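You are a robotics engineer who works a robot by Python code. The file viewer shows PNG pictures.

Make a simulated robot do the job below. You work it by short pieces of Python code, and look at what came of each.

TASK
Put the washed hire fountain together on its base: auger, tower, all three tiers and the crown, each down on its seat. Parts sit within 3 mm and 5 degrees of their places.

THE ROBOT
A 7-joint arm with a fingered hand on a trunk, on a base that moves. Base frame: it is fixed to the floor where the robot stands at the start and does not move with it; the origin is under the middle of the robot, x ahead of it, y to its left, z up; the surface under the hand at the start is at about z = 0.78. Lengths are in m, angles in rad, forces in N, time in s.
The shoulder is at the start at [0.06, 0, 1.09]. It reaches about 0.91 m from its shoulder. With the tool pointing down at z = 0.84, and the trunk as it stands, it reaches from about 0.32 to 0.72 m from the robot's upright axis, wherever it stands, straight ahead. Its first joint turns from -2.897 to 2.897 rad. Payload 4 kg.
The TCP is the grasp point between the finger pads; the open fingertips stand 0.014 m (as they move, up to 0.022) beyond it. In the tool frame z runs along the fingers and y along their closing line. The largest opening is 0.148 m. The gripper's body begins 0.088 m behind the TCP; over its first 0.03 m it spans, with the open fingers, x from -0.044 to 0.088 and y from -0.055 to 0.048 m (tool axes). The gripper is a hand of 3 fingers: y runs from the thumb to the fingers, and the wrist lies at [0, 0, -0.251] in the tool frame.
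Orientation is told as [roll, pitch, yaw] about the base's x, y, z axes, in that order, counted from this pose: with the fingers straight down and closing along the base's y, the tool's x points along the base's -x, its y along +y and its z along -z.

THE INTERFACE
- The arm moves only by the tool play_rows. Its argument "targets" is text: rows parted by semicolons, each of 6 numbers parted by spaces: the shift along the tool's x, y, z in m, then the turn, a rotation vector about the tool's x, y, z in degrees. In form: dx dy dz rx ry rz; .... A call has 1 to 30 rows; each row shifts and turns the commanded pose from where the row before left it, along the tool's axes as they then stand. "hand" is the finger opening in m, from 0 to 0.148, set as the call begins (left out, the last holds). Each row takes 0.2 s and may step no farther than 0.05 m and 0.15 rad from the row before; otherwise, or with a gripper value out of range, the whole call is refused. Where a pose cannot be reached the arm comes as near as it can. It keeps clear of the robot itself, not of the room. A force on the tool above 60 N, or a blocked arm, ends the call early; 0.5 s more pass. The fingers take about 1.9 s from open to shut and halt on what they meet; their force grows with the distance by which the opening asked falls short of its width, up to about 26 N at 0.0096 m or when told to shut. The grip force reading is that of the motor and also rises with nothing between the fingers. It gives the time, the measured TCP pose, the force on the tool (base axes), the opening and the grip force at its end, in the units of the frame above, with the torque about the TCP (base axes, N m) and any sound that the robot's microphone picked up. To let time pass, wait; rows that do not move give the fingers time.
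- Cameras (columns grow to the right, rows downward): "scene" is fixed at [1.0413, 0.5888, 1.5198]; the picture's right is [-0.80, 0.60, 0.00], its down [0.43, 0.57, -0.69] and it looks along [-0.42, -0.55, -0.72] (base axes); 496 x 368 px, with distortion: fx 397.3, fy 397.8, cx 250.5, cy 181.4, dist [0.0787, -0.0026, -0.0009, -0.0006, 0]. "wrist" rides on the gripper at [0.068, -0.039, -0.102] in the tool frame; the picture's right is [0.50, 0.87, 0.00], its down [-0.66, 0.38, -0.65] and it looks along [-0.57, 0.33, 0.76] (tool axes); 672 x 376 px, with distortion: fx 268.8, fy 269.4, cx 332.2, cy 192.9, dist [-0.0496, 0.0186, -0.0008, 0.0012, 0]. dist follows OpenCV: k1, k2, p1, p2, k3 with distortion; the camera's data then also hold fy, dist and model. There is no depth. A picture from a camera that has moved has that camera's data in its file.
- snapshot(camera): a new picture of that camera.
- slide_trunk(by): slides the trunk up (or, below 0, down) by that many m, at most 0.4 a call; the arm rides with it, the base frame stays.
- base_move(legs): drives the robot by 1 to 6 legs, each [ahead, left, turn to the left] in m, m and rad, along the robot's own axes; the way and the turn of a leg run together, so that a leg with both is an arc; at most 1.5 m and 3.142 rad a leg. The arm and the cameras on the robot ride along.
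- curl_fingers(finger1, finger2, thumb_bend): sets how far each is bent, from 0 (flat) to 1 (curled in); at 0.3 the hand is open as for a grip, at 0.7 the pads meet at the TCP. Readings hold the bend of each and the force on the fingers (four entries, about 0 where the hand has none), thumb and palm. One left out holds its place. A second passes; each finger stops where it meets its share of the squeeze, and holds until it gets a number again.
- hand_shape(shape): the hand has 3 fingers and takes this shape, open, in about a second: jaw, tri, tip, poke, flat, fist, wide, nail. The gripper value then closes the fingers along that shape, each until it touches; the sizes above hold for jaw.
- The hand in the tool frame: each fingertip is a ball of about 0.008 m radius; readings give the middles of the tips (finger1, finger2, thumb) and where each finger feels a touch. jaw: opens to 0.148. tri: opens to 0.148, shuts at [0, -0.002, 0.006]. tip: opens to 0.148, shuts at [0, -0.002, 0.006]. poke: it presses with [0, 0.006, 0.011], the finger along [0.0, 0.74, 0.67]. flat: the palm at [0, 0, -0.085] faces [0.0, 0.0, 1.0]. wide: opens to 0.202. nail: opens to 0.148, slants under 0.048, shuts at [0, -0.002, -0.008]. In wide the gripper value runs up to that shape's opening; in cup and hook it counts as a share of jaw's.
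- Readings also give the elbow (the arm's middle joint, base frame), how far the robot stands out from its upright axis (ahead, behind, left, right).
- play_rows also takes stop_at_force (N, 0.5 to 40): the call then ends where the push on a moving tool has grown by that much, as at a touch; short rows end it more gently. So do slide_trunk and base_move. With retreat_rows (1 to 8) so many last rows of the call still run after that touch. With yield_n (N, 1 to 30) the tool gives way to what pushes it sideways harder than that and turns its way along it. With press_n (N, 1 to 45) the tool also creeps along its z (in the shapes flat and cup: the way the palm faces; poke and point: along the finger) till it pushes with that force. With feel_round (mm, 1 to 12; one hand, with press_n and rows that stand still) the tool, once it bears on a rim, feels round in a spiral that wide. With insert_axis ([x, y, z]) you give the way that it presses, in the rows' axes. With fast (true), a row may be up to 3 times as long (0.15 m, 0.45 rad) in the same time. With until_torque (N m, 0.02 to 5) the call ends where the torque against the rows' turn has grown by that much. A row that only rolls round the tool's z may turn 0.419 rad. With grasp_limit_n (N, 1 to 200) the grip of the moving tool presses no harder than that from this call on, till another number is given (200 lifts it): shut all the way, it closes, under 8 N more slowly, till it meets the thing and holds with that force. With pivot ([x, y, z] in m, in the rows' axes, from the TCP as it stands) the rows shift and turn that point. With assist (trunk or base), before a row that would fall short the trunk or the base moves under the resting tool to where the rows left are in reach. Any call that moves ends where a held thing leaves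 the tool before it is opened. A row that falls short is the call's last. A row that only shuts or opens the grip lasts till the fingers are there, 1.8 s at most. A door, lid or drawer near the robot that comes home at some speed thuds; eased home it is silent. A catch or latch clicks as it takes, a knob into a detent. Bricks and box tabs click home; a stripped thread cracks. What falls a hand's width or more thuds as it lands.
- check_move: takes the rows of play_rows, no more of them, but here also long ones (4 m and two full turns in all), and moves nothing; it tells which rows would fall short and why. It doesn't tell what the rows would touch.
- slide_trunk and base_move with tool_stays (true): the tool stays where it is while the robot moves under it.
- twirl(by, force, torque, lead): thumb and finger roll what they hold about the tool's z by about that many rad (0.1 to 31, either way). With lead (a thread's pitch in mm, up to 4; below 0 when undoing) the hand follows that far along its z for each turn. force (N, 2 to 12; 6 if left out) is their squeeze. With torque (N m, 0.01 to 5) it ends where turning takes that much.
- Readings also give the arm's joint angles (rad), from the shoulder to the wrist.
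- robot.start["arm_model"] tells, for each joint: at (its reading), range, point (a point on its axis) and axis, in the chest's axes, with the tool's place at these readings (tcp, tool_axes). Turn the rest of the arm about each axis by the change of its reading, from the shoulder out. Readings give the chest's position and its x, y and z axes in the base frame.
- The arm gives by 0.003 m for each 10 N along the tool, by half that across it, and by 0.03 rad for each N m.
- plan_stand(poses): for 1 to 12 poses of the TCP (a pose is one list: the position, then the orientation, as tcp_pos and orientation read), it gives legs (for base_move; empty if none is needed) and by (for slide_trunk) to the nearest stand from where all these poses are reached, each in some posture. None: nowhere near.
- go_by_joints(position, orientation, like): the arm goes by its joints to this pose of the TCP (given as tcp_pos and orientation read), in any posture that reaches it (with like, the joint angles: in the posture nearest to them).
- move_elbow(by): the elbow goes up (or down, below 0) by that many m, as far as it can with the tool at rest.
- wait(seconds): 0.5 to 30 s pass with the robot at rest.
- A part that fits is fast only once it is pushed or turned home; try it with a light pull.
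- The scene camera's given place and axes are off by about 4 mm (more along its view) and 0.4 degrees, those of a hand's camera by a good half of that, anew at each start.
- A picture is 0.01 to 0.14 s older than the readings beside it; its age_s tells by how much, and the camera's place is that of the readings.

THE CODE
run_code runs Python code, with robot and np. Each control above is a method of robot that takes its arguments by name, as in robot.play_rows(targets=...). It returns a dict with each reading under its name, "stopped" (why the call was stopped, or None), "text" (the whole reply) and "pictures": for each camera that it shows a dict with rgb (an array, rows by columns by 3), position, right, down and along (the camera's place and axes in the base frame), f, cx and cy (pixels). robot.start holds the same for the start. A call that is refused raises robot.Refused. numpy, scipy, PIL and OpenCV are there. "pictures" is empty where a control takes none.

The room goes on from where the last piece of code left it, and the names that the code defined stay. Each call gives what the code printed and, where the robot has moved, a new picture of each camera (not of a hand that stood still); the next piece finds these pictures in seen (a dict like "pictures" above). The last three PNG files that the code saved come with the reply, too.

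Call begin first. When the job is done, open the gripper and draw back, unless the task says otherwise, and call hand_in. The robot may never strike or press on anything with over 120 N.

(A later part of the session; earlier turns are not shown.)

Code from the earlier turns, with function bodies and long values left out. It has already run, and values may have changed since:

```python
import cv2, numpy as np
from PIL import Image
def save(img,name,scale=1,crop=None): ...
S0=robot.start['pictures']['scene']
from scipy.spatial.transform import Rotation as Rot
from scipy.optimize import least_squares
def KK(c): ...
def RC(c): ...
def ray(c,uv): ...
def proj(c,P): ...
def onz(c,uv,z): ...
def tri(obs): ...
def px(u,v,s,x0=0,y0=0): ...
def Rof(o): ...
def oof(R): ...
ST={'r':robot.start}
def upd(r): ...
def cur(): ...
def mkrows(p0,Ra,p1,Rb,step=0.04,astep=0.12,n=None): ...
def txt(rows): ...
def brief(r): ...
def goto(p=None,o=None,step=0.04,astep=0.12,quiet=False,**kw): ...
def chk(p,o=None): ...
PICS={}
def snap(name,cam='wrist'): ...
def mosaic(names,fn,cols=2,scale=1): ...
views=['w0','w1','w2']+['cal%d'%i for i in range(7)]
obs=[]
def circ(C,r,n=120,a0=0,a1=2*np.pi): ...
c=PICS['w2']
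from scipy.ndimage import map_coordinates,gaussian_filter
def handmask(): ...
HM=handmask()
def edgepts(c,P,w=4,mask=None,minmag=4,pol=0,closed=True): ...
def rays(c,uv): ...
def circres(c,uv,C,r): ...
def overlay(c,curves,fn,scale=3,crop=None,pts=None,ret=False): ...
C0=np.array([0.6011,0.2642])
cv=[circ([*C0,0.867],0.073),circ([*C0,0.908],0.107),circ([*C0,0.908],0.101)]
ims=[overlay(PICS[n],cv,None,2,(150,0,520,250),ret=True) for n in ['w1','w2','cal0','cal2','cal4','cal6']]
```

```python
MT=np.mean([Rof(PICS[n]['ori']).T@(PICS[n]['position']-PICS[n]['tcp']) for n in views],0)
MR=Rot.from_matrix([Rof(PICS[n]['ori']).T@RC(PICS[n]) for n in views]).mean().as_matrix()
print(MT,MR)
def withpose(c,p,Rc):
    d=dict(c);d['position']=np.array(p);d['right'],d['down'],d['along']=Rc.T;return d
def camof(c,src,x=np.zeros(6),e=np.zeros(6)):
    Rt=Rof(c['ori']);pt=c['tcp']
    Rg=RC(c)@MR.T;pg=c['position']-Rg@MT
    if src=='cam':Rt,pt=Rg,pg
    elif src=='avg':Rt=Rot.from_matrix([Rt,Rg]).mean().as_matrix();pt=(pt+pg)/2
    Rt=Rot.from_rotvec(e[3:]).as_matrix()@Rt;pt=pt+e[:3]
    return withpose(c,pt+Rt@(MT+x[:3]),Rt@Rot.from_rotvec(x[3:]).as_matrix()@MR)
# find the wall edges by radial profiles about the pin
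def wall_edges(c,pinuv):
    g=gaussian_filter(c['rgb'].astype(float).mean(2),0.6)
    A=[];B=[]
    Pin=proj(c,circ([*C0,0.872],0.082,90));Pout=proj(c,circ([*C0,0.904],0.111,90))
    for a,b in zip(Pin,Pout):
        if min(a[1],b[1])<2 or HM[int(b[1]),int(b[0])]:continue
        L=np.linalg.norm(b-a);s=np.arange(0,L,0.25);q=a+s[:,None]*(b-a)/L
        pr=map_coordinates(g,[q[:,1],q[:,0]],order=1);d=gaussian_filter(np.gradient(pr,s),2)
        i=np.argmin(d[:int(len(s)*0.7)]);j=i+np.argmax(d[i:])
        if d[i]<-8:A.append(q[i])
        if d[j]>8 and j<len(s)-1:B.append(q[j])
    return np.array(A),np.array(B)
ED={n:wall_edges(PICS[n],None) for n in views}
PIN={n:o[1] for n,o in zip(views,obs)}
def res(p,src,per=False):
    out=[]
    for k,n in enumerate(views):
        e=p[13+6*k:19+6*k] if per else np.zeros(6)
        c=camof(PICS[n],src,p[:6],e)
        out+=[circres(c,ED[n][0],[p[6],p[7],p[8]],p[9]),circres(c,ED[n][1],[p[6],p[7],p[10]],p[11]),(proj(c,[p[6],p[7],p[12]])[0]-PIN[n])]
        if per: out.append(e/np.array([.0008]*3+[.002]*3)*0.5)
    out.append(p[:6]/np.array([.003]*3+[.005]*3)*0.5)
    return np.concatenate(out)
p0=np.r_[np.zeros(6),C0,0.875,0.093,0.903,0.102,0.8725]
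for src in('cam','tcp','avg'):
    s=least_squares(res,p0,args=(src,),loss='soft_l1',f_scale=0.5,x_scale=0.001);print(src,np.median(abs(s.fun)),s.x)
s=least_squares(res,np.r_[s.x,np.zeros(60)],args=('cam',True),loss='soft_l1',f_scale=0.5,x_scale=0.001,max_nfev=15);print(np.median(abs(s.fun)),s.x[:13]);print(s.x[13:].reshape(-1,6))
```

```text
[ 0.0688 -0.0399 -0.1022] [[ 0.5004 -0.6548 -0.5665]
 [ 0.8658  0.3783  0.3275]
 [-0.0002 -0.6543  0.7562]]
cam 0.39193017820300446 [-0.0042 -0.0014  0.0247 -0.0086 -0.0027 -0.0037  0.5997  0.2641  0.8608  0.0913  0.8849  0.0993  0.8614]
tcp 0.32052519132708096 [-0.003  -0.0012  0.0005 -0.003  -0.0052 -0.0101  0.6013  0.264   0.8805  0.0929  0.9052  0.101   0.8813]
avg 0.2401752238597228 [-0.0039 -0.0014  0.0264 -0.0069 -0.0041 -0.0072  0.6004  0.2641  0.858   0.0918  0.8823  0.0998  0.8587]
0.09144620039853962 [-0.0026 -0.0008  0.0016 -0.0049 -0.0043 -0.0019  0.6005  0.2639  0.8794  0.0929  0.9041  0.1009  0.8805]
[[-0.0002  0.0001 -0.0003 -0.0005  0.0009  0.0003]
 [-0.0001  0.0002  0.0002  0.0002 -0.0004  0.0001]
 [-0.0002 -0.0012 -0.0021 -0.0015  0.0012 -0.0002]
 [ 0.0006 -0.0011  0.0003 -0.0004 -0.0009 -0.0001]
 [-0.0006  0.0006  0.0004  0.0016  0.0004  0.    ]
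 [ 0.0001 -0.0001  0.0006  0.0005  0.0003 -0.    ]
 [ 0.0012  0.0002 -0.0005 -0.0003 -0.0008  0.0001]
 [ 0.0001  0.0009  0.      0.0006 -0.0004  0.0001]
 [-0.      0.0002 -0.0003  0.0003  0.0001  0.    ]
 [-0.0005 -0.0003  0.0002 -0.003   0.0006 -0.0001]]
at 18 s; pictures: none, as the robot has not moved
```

```python
XC=s.x[:6].copy()
def cc(n): 
    c=PICS[n] if isinstance(n,str) else n
    return camof(c,'avg',XC)
def topdown(c,z,xr,yr,res_,mask=None):
    xs=np.arange(xr[1],xr[0],-res_);ys=np.arange(yr[1],yr[0],-res_)
    X,Y=np.meshgrid(xs,ys,indexing='ij');P=np.c_[X.ravel(),Y.ravel(),np.full(X.size,z)]
    Q=(P-c['position'])@RC(c);uv=proj(c,P);H,W=c['rgb'].shape[:2]
    ok=(Q[:,2]>0.01)&(np.hypot(Q[:,0],Q[:,1])<1.7*Q[:,2])&(uv[:,0]>0)&(uv[:,0]<W-1)&(uv[:,1]>0)&(uv[:,1]<H-1)
    if mask is not None:
        ii=np.where(ok)[0];ok[ii]&=~mask[uv[ii,1].astype(int),uv[ii,0].astype(int)]
    im=cv2.remap(c['rgb'],uv[:,0].reshape(X.shape).astype(np.float32),uv[:,1].reshape(X.shape).astype(np.float32),cv2.INTER_CUBIC)
    return im,ok.reshape(X.shape),np.hypot(uv[:,0]-W/2,uv[:,1]-H/2).reshape(X.shape)
def floormap(names,fn,xr=(-1.2,3),yr=(-2,2.2),rs=0.004,z=0):
    best=None
    for n in names:
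        im,ok,d=topdown(cc(n),z,xr,yr,rs,HM)
        if best is None: best=np.full(ok.shape,1e9);out=np.zeros_like(im)
        m=ok&(d<best);out[m]=im[m];best[m]=d[m]
    for x in np.arange(-1,3,0.5):
        r=int((xr[1]-x)/rs);cv2.line(out,(0,r),(out.shape[1],r),(0,255,0),1);cv2.putText(out,'x%.1f'%x,(2,r-2),0,0.5,(255,255,0))
    for y in np.arange(-2,2.5,0.5):
        r=int((yr[1]-y)/rs);cv2.line(out,(r,0),(r,out.shape[0]),(0,255,0),1);cv2.putText(out,'y%.1f'%y,(r+2,14),0,0.5,(255,255,0))
    T=np.array([[0.2336,0.3066],[0.825,0.465],[1.33,-1.44],[0.74,-1.6]])
    cv2.polylines(out,[np.c_[(yr[1]-T[:,1])/rs,(xr[1]-T[:,0])/rs].astype(np.int32)],True,(255,0,0),2)
    Image.fromarray(out).save(fn)
floormap(views,'a.png')
print(onz(S0,px(232,1045,3),0),onz(S0,px(232,1045,3),0.75),onz(S0,px(1055,1015,3),0))
print('shelf corner',tri([(cc('w2'),px(988,541,2.3)),(cc('w0'),px(965,545,2.3)),(cc('cal0'),np.array([262,236.]))]))
```

```text
[ 1.1905 -0.2818  0.    ] [1.1169 0.1478 0.75  ] [0.3515 0.3127 0.    ]
shelf corner (array([1.32  , 1.4033, 0.013 ]), [array([-0.3,  0.3]), array([0.3, 0.2]), array([ 0.2, -0.4])])
at 18 s; pictures: a.png
```

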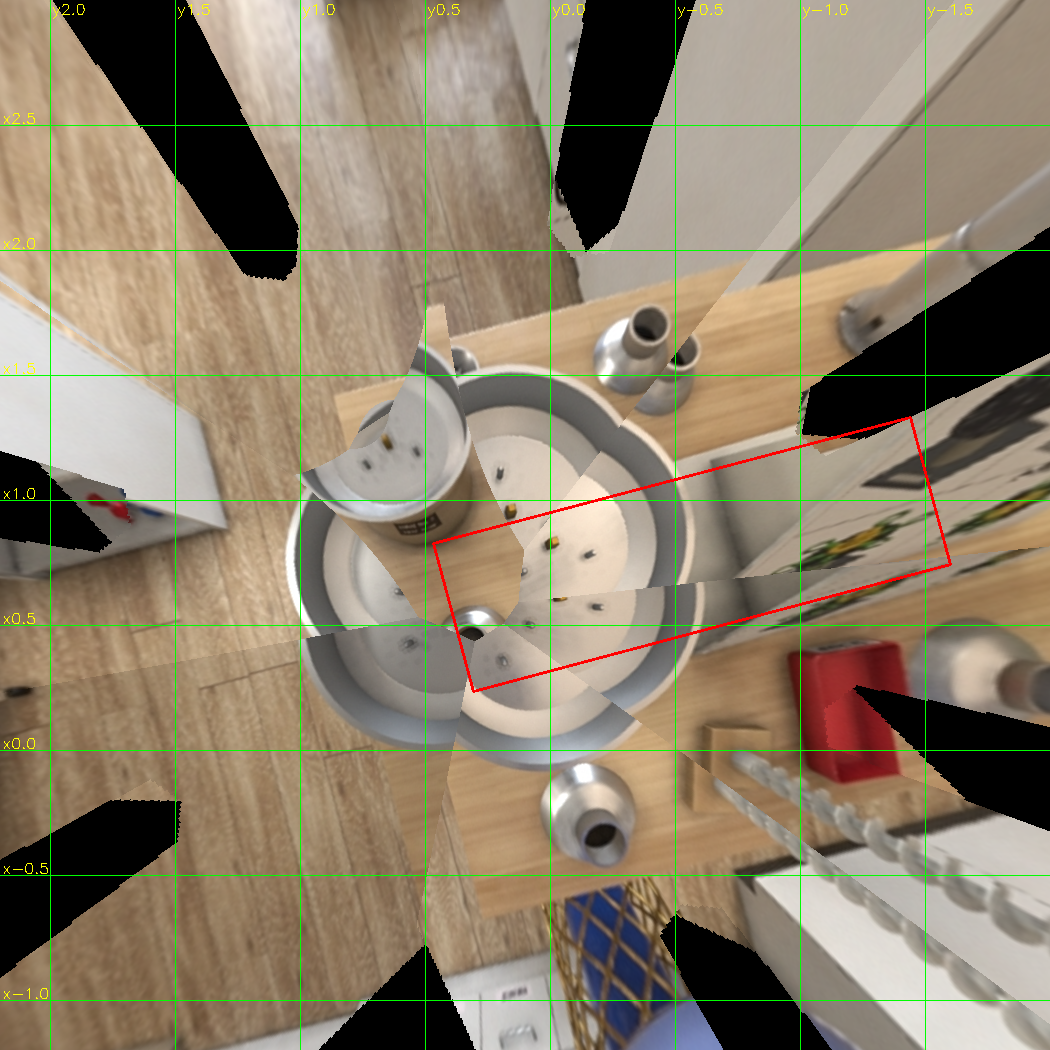

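```python
AM=robot.start['arm_model']
def fk(q,r=None,full=False):
    R=np.eye(3);t=np.zeros(3);pts=[]
    for qi,a0,pt,ax in zip(q,AM['at'],AM['point'],AM['axis']):
        pt=np.array(pt);ax=np.array(ax)/np.linalg.norm(ax);pts.append(R@pt+t)
        Ri=Rot.from_rotvec(ax*(qi-a0)).as_matrix();t=R@(pt-Ri@pt)+t;R=R@Ri
    p=R@np.array(AM['tcp'])+t;Rt=R@np.array(AM['tool_axes']).T
    if r is not None:
        Ca=np.array(r['chest axes']).T;cp=np.array(r['chest position']);p=Ca@p+cp;Rt=Ca@Rt;pts=[Ca@a+cp for a in pts]
    return (p,Rt,pts) if full else (p,Rt)
CMD={'p':np.array([0.575,0.275,1.03]),'R':Rof([0,0,-3.1])}
LOG=[]
def sync():
    CMD['p'],CMD['R']=cur()
def goto(p=None,o=None,step=0.04,astep=0.12,quiet=False,n=None,**kw):
    p0,Ra=CMD['p'],CMD['R']
    p1=p0 if p is None else np.array(p,float)
    Rb=Ra if o is None else (np.array(o) if np.shape(o)==(3,3) else Rof(o))
    rows=mkrows(p0,Ra,p1,Rb,step,astep,n)
    for i in range(0,len(rows),30):
        r=upd(robot.play_rows(targets=txt(rows[i:i+30]),**kw))
        if r['stopped']: break
    CMD['p'],CMD['R']=p1.copy(),Rb.copy()
    pm,Rm=cur();pf,Rf=fk(r['joint angles'],r)
    LOG.append((p1,pm,pf))
    if r['stopped'] or np.linalg.norm(pm-p1)>0.005 or 'press_n' in kw or 'yield_n' in kw: 
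        sync();print('SYNC',r['text'][:300] if 'clock' not in r['text'][:6] else '')
    if not quiet or r['stopped']: brief(r);print('   fk',pf,oof(Rf),'q',r['joint angles'])
    return r
def snap(name,cam='wrist'):
    r=robot.snapshot(camera=cam);c=r['pictures'][cam]
    c['tcp']=np.array(ST['r']['tcp_pos'],float);c['ori']=np.array(ST['r']['orientation'],float);c['r']={k:v for k,v in ST['r'].items() if k!='pictures'}
    c['cmd']=(CMD['p'].copy(),CMD['R'].copy())
    PICS[name]=c;return c
goto([0.52,0.24,1.08],[0,0,-2.6])
goto([0.46,0.20,0.99],[0,0,-2.4]);c=snap('a1')
save(c['rgb'],'a.png',2.3)
print(ST['r']['text'])
```

```text
t 19.0 pos [0.5199 0.2389 1.0789] ori [ 0.005  0.008 -2.593] F [-0.3, 0.0, 0.8] M [0.02, -0.05, 0.0] gap 0.148 gf 0.1 stopped None
   fk [0.518  0.2388 1.078 ] [ 0.0045  0.006  -2.5912] q [-0.651, 0.508, -0.258, 1.304, 0.124, 1.339, 1.417]
t 20.2 pos [0.4604 0.2008 0.9893] ori [ 0.006  0.006 -2.4  ] F [-0.6, 0.1, 0.4] M [0.0, -0.02, 0.02] gap 0.148 gf 0.0 stopped None
   fk [0.4594 0.1993 0.9883] [ 0.0058  0.0055 -2.3986] q [-0.644, 0.38, -0.222, 1.789, 0.094, 0.976, 1.213]
clock: 20.2
tcp_pos: [0.4604, 0.2008, 0.9893]
orientation: [0.006, 0.006, -2.4]
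force: [-0.6, 0.1, 0.4]
moment: [0.0, -0.02, 0.02]
finger_gap: 0.148
gripper_force: 0.0
shape: jaw
bend: [0.3, 0.3, 0.3]
finger forces: [0.0, 0.1, 0.0, 0.0, 0.0, 0.0]
fingertips: [[0.071, 0.0408, 0.0054], [-0.0714, 0.0414, 0.0061], [0.0007, -0.0817, 0.0059]]
joint angles: [-0.644, 0.38, -0.222, 1.789, 0.094, 0.976, 1.213]
elbow: [0.1909, 0.0893, 1.3898]
joints allow a turn about the tool's z of: [2.618, -5.061]
trunk travel left (down, up): [-0.525, 0.065]
robot x, y, heading: [-0.0026, -0.0008, -0.001]
stands out: [0.551, 0.285, 0.325, 0.261]
chest position: [-0.0007, -0.0003, 1.0885]
chest axes: [[1.0, 0.0, 0.0], [0.0, 1.0, -0.0001], [0.0, 0.0001, 1.0]]
at 20 s; pictures: scene, wrist, a.png
```

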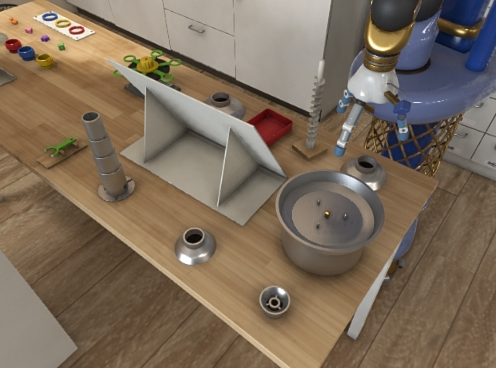

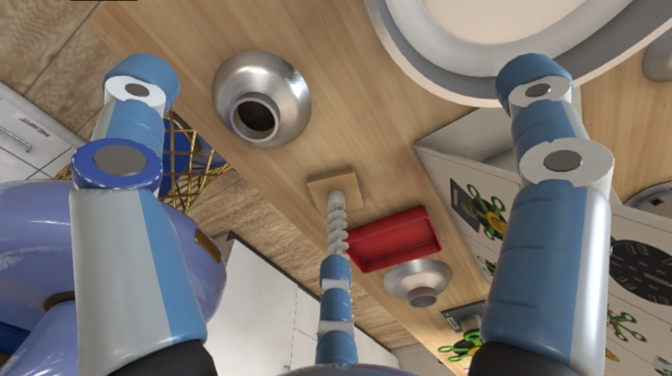

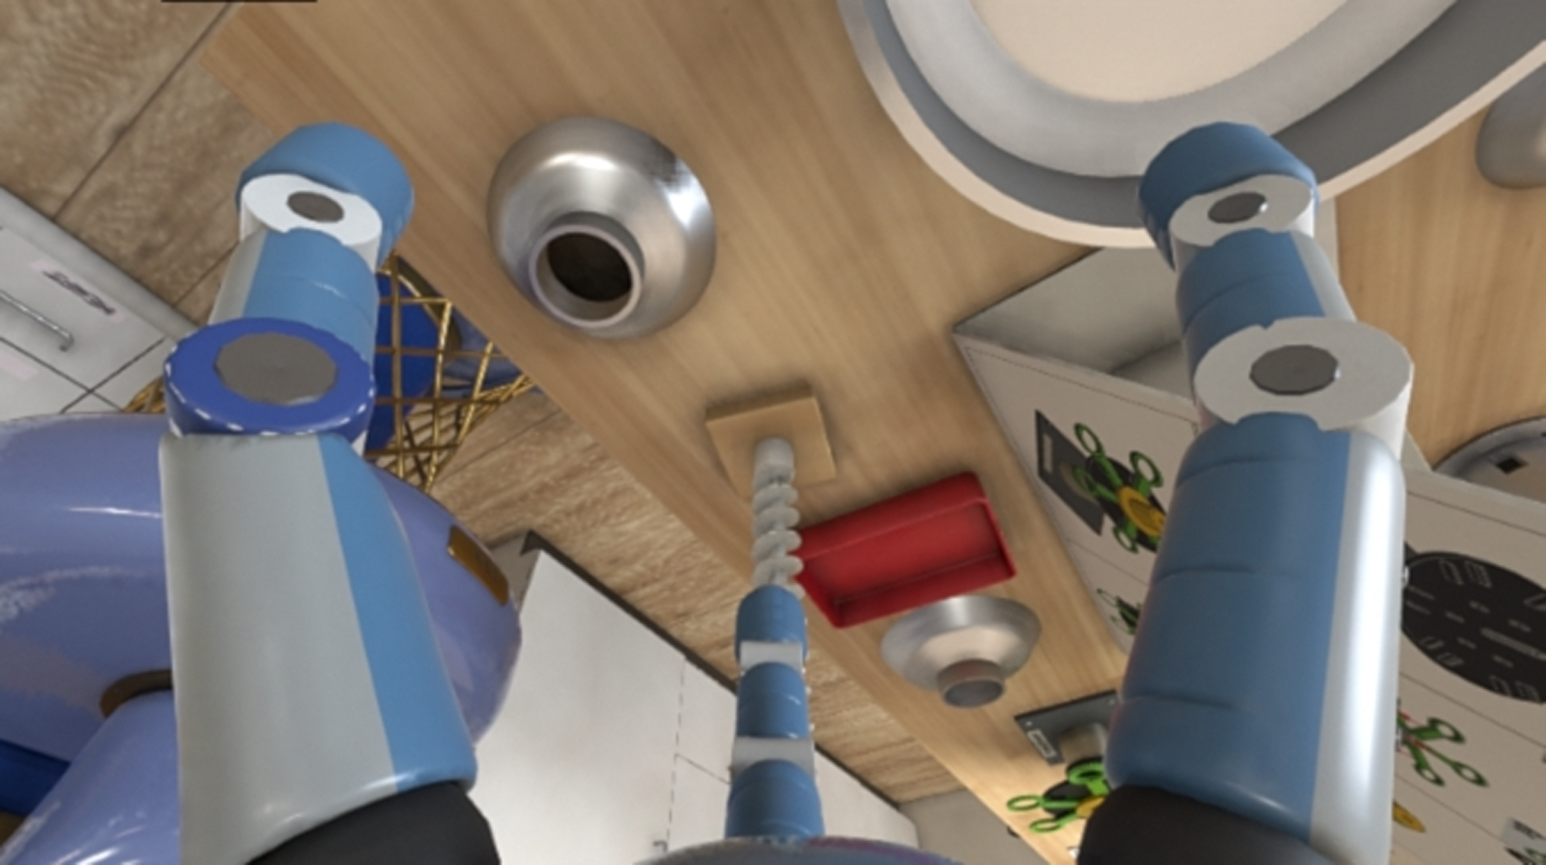

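```python
OFF=[]
def rebase(k=3):
    # take the mean of the last k measured poses as the commanded one
    dp=np.mean([o[0] for o in OFF[-k:]],0);dr=np.mean([o[1] for o in OFF[-k:]],0)
    CMD['p']=CMD['p']+dp;CMD['R']=Rot.from_rotvec(dr).as_matrix()@CMD['R'];OFF.clear();print('rebase',dp,dr)
_goto=goto
def goto(*a,**k):
    r=_goto(*a,**k);pm,Rm=cur();OFF.append((pm-CMD['p'],Rot.from_matrix(Rm@CMD['R'].T).as_rotvec()));return r
goto([0.45,0.17,0.97],[0,0,-2.0]);c=snap('a2');rebase(1)
goto([0.42,0.18,0.93],[0,0,-2.55]);c=snap('a3')
save(PICS['a2']['rgb'],'a.png',2.3);save(PICS['a3']['rgb'],'b.png',2.3)
```

```text
t 21.5 pos [0.4501 0.1691 0.97  ] ori [ 0.007  0.    -1.989] F [0.4, -0.2, -0.2] M [0.0, 0.04, 0.02] gap 0.148 gf 0.0 stopped None
   fk [0.4489 0.1688 0.9689] [ 0.0057 -0.0011 -1.9907] q [-0.541, 0.349, -0.154, 1.899, 0.061, 0.895, 0.778]
rebase [ 0.0001 -0.0009  0.    ] [-0.0029 -0.0064  0.011 ]
t 23.0 pos [0.4186 0.1807 0.9302] ori [ 0.001 -0.001 -2.556] F [0.1, 0.0, 0.5] M [-0.02, 0.0, 0.03] gap 0.148 gf 0.0 stopped None
   fk [0.4179 0.1791 0.9281] [ 0.001  -0.0026 -2.5564] q [-0.672, 0.374, -0.243, 2.025, 0.126, 0.759, 1.339]
at 23 s; pictures: scene, wrist, a.png, b.png
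```

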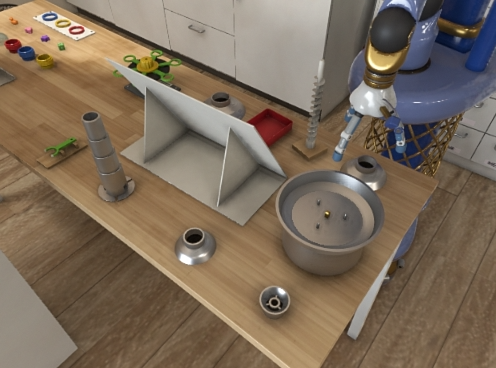

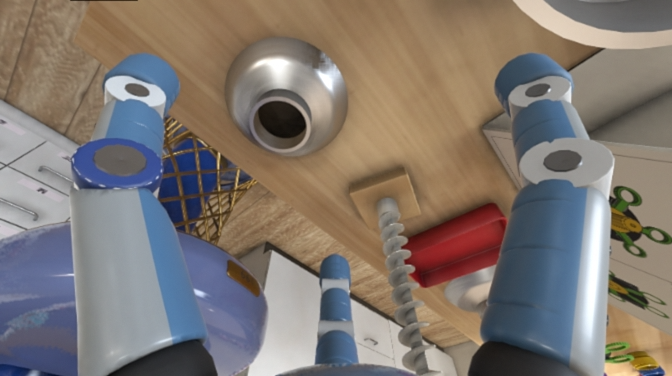

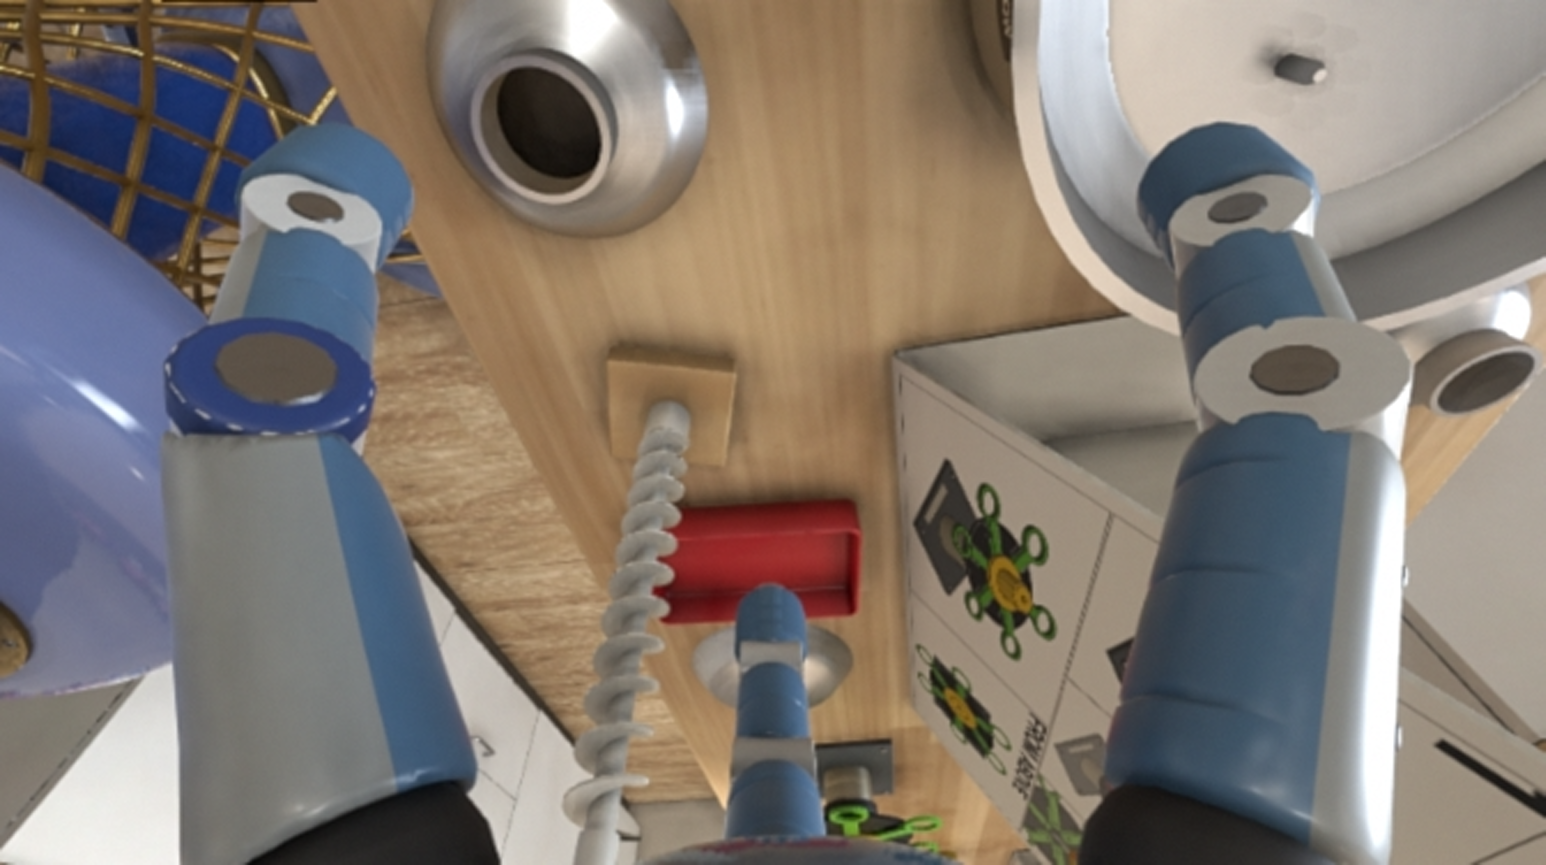

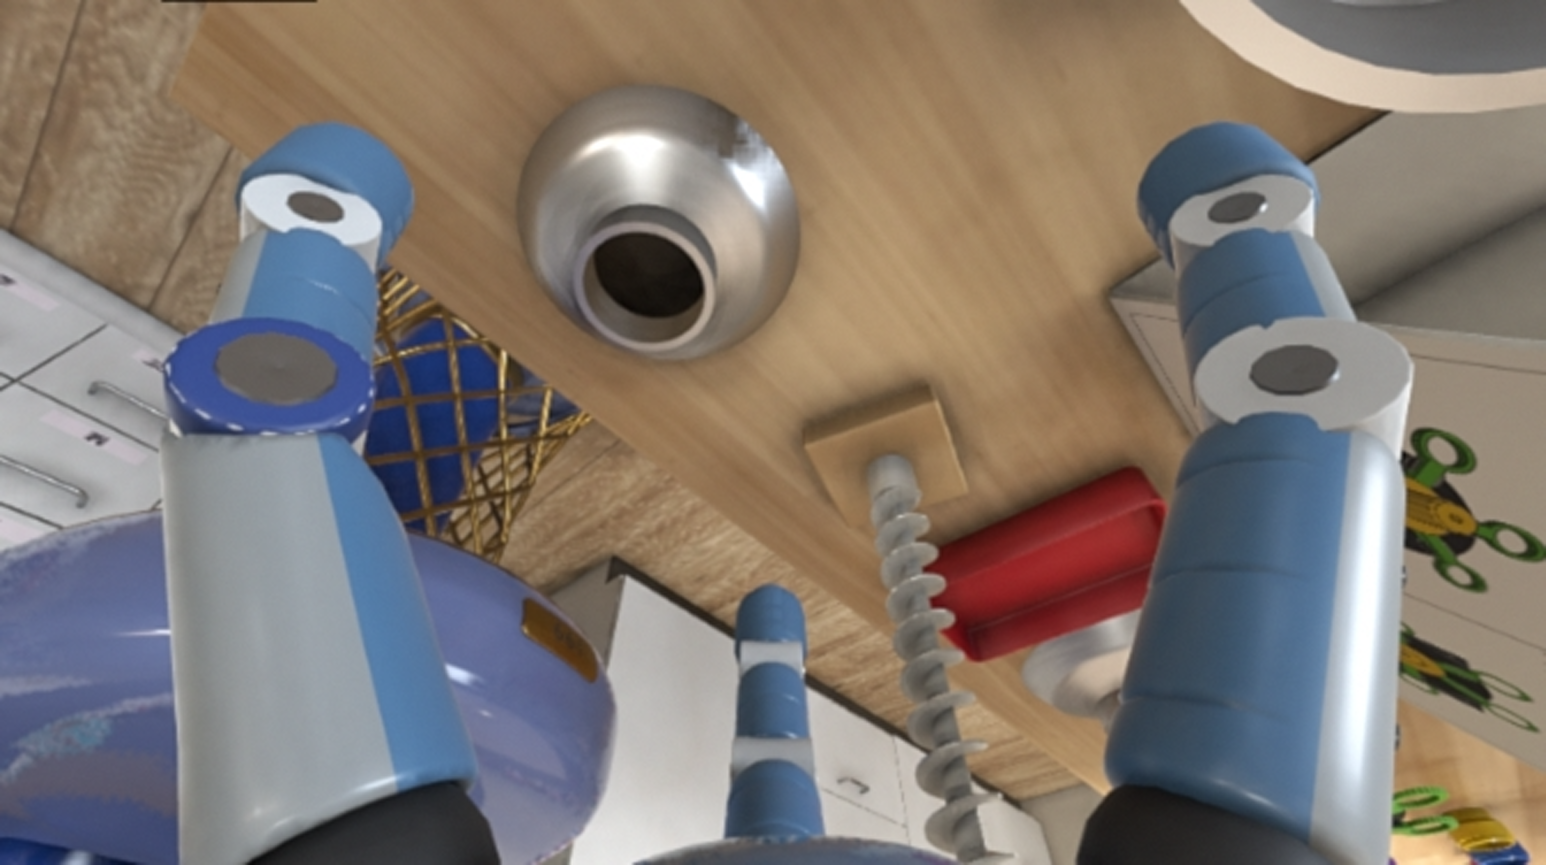

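```python
def fitcircle(obsl,C,r,fixz=False):
    def f(p):
        return np.concatenate([circres(c,np.array(uv,float),[p[0],p[1],C[2] if fixz else p[2]],p[3]) for c,uv in obsl])
    s=least_squares(f,[*C,r],x_scale=0.001,loss='soft_l1',f_scale=0.7);return s.x,np.median(abs(s.fun))
def P23(l): return np.array([px(u,v,2.3) for u,v in l])
a1,a2,a3=cc('a1'),cc('a2'),cc('a3')
print('B outer',fitcircle([(a1,P23([(530,268),(641,285),(580,223),(592,327)])),(a2,P23([(470,122),(610,135),(535,53),(555,203)])),(a3,P23([(576,283),(716,290),(640,221),(655,349)]))],[0.36,0.172,0.82],0.02))
print('B inner',fitcircle([(a1,P23([(538,270),(633,283),(582,232),(591,320)])),(a2,P23([(481,122),(600,133),(535,67),(553,193)])),(a3,P23([(586,283),(706,290),(642,232),(655,341)]))],[0.36,0.172,0.82],0.02))
print('B skirt',fitcircle([(a1,P23([(487,210),(716,235),(590,117)])),(a2,P23([(428,60),(708,110)])),(a3,P23([(517,210),(800,220),(650,85)]))],[0.36,0.172,0.785],0.05))
print('aug foot',tri([(a1,px(775,455,2.3)),(a2,px(669,418,2.3)),(a3,px(890,474,2.3)),(cc('cal6'),np.array([404,1348-1128.]))]))
goto([0.42,0.18,1.14],[0,0,-2.2]);snap('a4')
goto([0.41,0.05,1.14],[0,0,-1.8]);snap('a5')
goto([0.41,0.02,1.14],[0,0,-0.8]);snap('a6')
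goto([0.43,-0.13,1.14],[0,0,-1.4]);snap('a7')
mosaic(['a4','a5','a6','a7'],'a.png')
```

```text
B outer (array([0.3644, 0.1741, 0.8217, 0.026 ]), np.float64(0.2600351011520714))
B inner (array([0.3648, 0.1743, 0.8226, 0.022 ]), np.float64(0.14393725226555296))
B skirt (array([0.3685, 0.1779, 0.7902, 0.0565]), np.float64(0.2540302590668416))
aug foot (array([0.4107, 0.0195, 0.7984]), [array([0.3, 0.3]), array([-0.2,  1.5]), array([0.2, 0.5]), array([-1.3, -1.2])])
t 24.7 pos [0.4188 0.1798 1.1405] ori [ 0.002  0.002 -2.208] F [-0.2, -0.3, -0.4] M [-0.01, 0.02, -0.02] gap 0.148 gf 0.1 stopped None
   fk [0.4184 0.1792 1.1393] [ 0.0009  0.0029 -2.2085] q [-0.649, 0.122, -0.206, 1.651, 0.026, 1.368, 1.077]
t 25.9 pos [0.4091 0.051  1.1403] ori [-0.004  0.007 -1.8  ] F [0.7, 0.8, 0.7] M [0.01, 0.01, -0.01] gap 0.148 gf 0.1 stopped None
   fk [0.4088 0.0514 1.1388] [-0.0056  0.0072 -1.8003] q [-0.464, -0.019, -0.319, 1.813, 0.003, 1.349, 0.374]
t 28.1 pos [0.4107 0.021  1.1378] ori [ 0.003  0.005 -0.805] F [0.2, 0.2, -0.3] M [-0.02, -0.01, -0.02] gap 0.148 gf 0.0 stopped None
   fk [0.4095 0.0203 1.1375] [ 0.0031  0.004  -0.8035] q [-0.422, -0.028, -0.358, 1.826, -0.005, 1.342, -0.702]
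t 29.5 pos [ 0.4277 -0.1276  1.1379] ori [-0.002  0.005 -1.407] F [-0.3, 0.9, -0.4] M [-0.01, 0.01, -0.01] gap 0.148 gf 0.1 stopped None
   fk [ 0.4276 -0.1283  1.137 ] [-0.0026  0.0066 -1.4054] q [-0.176, 0.108, -0.56, 1.691, 0.063, 1.365, -0.56]
at 29 s; pictures: scene, wrist, a.png
```

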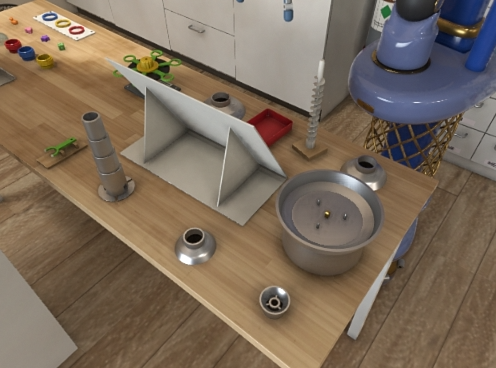

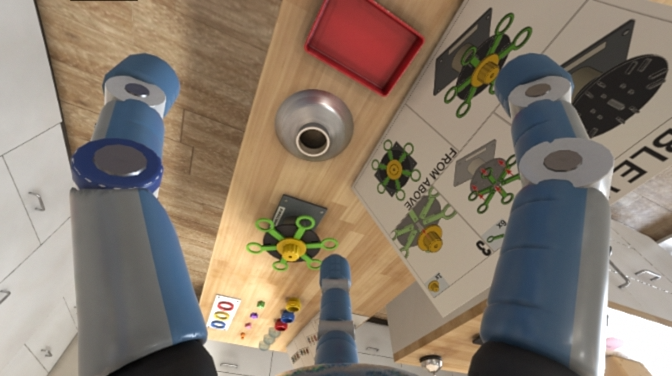

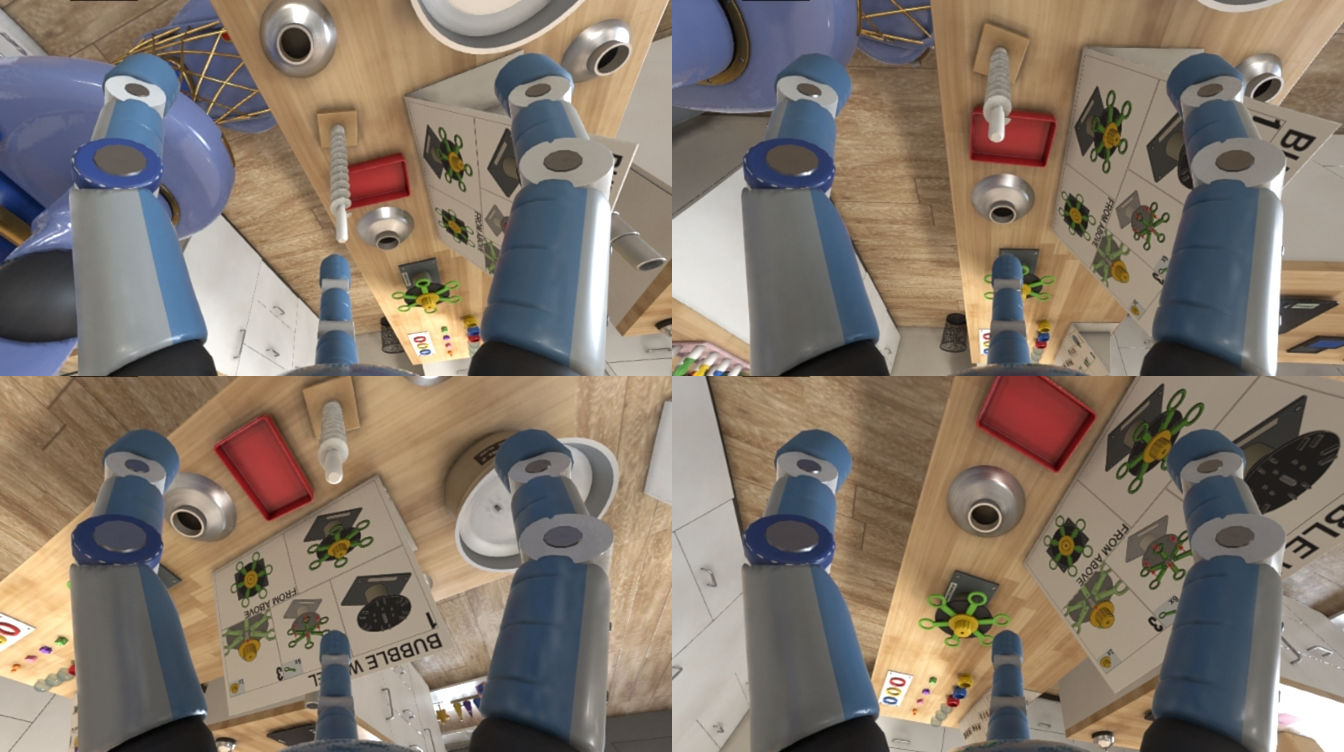

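```python
goto([0.45,-0.22,1.10],[0,0,-1.4],quiet=True)
goto([0.45,-0.22,0.93],[0,0,-1.4]);snap('c1')
goto([0.45,-0.22,1.17],[0,0,-0.6],quiet=True)
goto([0.62,-0.16,1.17],[0,0,-0.35]);snap('t1')
goto([0.63,0.05,1.17],[0,0,-0.9]);snap('t2')
save(PICS['c1']['rgb'],'a.png',2.3);save(PICS['t1']['rgb'],'b.png',2.3);save(PICS['t2']['rgb'],'c.png',2.3)
```

```text
t 31.9 pos [ 0.4465 -0.2192  0.9278] ori [-0.002  0.005 -1.407] F [0.3, 0.0, 0.0] M [-0.04, 0.01, 0.03] gap 0.148 gf 0.0 stopped None
   fk [ 0.4458 -0.22    0.9268] [-0.0029  0.0028 -1.4023] q [0.056, 0.538, -0.588, 1.855, 0.382, 0.867, -1.0]
SYNC 
t 35.5 pos [ 0.6117 -0.1629  1.1663] ori [-0.001  0.002 -0.362] F [-0.5, -0.5, 0.5] M [0.03, 0.03, 0.0] gap 0.148 gf 0.1 stopped None
   fk [ 0.6122 -0.1641  1.1659] [ 0.0001  0.003  -0.3637] q [0.246, 0.963, -0.386, 0.197, 0.346, 1.997, -1.534]
t 37.1 pos [0.631  0.0501 1.1717] ori [-0.005 -0.002 -0.898] F [0.9, -0.2, -0.5] M [0.02, 0.0, -0.01] gap 0.148 gf 0.1 stopped None
   fk [0.6305 0.0498 1.1709] [-0.0047 -0.0005 -0.8986] q [-0.157, 0.913, -0.422, 0.291, 0.354, 1.962, -0.644]
at 37 s; pictures: scene, wrist, a.png, b.png, c.png
```

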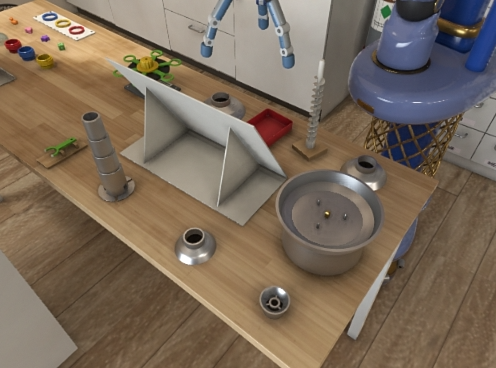

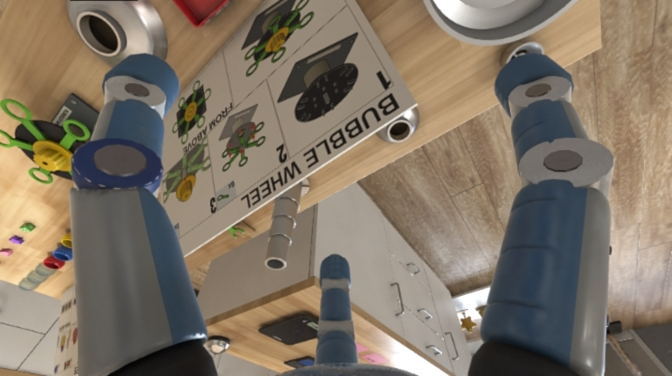

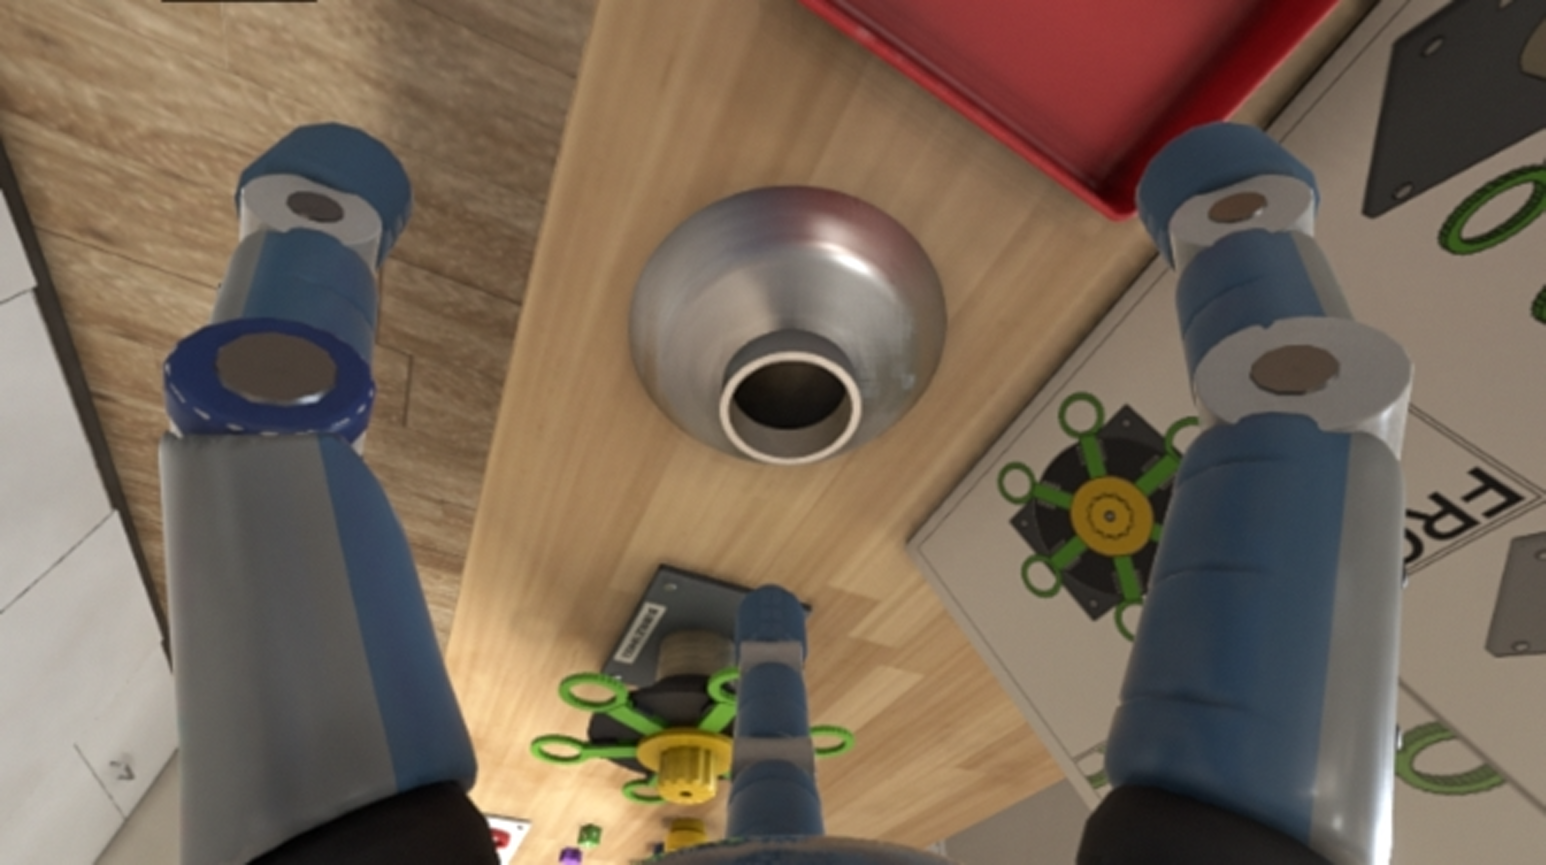

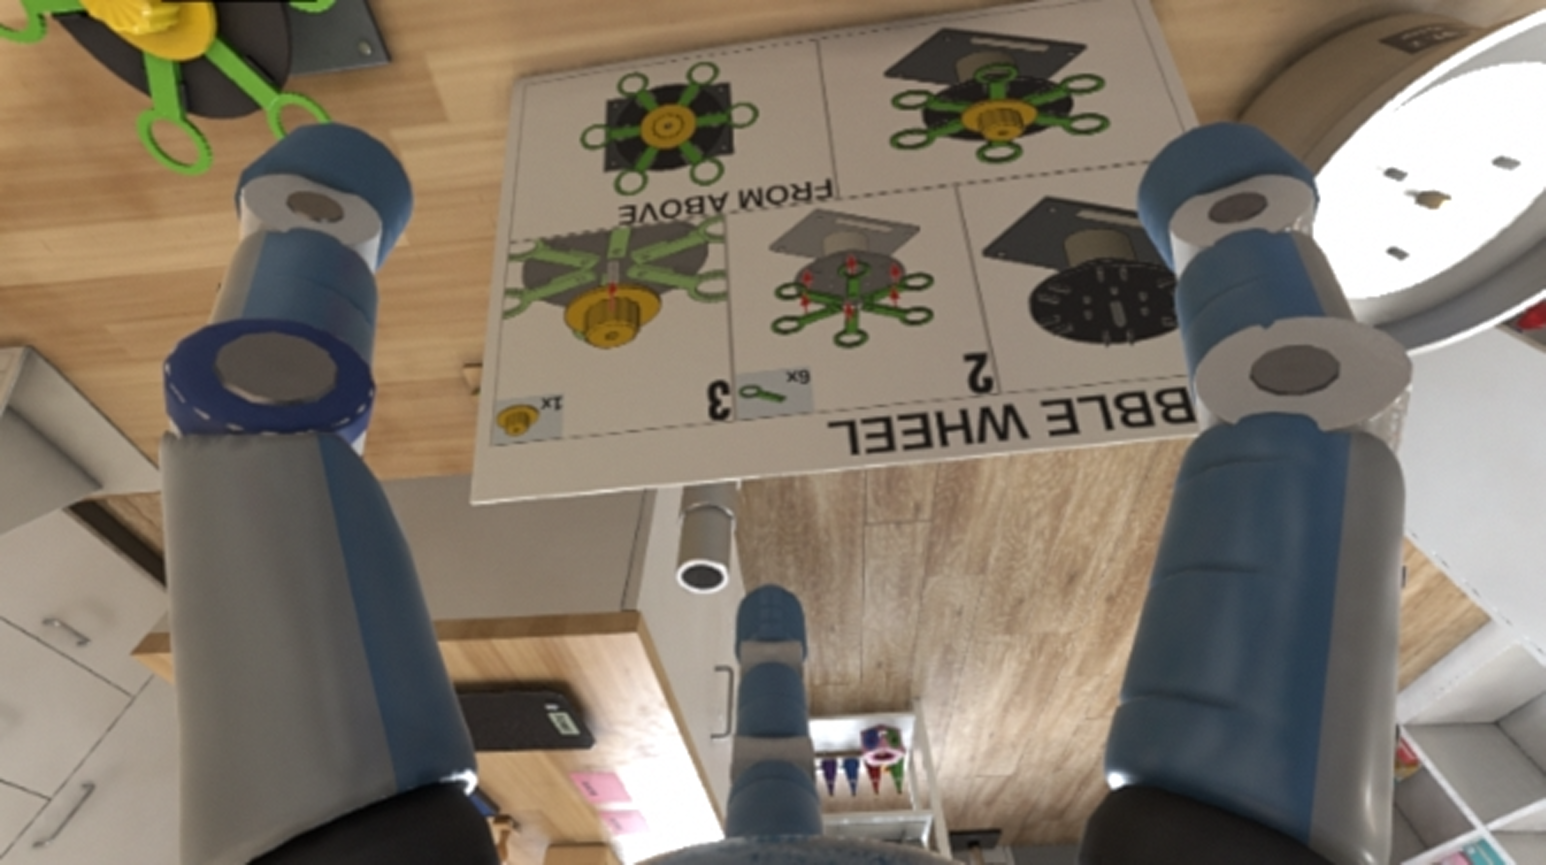

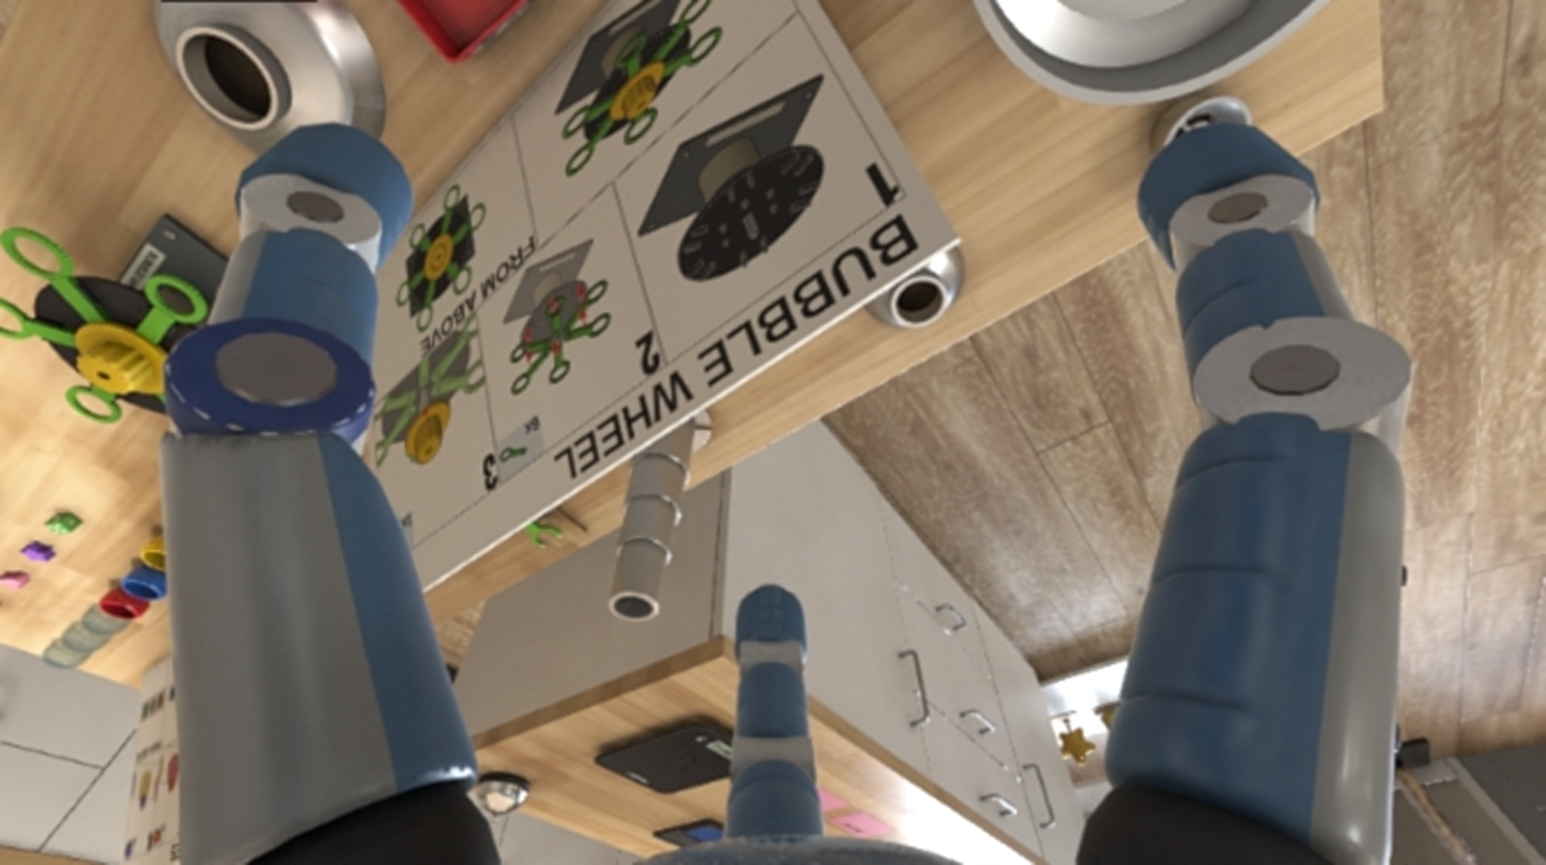

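```python
t1,t2,c1,a7=cc('t1'),cc('t2'),cc('c1'),cc('a7')
print('counter corner',tri([(t1,px(640,630,2.3)),(t2,px(726,655,2.3))]))
print('counter floor line',[onz(t2,px(*uv,2.3),0) for uv in [(822,420),(1035,675)]], onz(S0,px(232,1045,3),0),onz(S0,px(0,760,3),0),onz(S0,px(170,1100,3),0))
print('tower top',tri([(t1,px(703,575,2.3)),(t2,px(634,605,2.3)),(cc('a4'),np.array([651,264.]))]))
print('sign corner',tri([(t2,px(960,241,2.3)),(cc('w0'),px(497,595,2.3))]))
print('sign far corner',onz(t1,px(472,503,2.3),1.044))
print('sign bottom far',onz(c1,px(906,545,2.3),0.783))
print('C outer',fitcircle([(c1,P23([(720,408),(861,408),(790,351),(790,464)])),(t2,P23([(176,55),(280,100),(210,27),(252,130)]))],[0.49,-0.28,0.82],0.02))
print('C inner',fitcircle([(c1,P23([(729,408),(852,408),(790,361),(790,457)])),(t2,P23([(185,58),(272,97),(212,37),(250,120)]))],[0.49,-0.28,0.82],0.02))
print('C skirt',fitcircle([(c1,P23([(629,320),(946,320),(790,186),(680,420),(900,415)]))],[0.49,-0.28,0.782],0.06,True))
print('aug top',tri([(cc('a4'),np.array([342,239.])),(cc('a5'),np.array([999-672,138.])),(cc('a6'),np.array([333,478-376.])),(cc('w0'),px(405,62,2.3))]))
save(PICS['s0']['rgb'],'a.png',8,(65,100,155,215))
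save(PICS['s0']['rgb'],'b.png',8,(165,215,305,330))
```

```text
counter corner (array([ 1.1745, -0.2161,  0.8788]), [array([-0.2,  0.9]), array([-0.1, -0.8])])
counter floor line [array([ 1.5693, -0.1601,  0.    ]), array([3.1752, 0.2471, 0.    ])] [ 1.1905 -0.2818  0.    ] [ 1.305  -0.8945  0.    ] [ 1.2695 -0.2637  0.    ]
tower top (array([ 0.894 , -0.1618,  1.0019]), [array([0.1, 0.8]), array([ 0., -0.]), array([-1.2, -0.4])])
sign corner (array([0.6764, 0.1112, 1.0428]), [array([ 0.2, -0. ]), array([-0.1, -0.1])])
sign far corner [ 0.7946 -0.2914  1.044 ]
sign bottom far [ 0.6513 -0.3339  0.783 ]
C outer (array([ 0.5044, -0.2763,  0.8272,  0.0293]), np.float64(0.25918934984339714))
C inner (array([ 0.5041, -0.2758,  0.8279,  0.0248]), np.float64(0.2939346208161052))
C skirt (array([ 0.5015, -0.2722,  0.782 ,  0.0719]), np.float64(0.4979349044438257))
aug top (array([0.4112, 0.019 , 1.0485]), [array([1.2, 0.1]), array([-2.4, -0.6]), array([0. , 0.6]), array([0.6, 0.7])])
at 37 s; pictures: a.png, b.png
```

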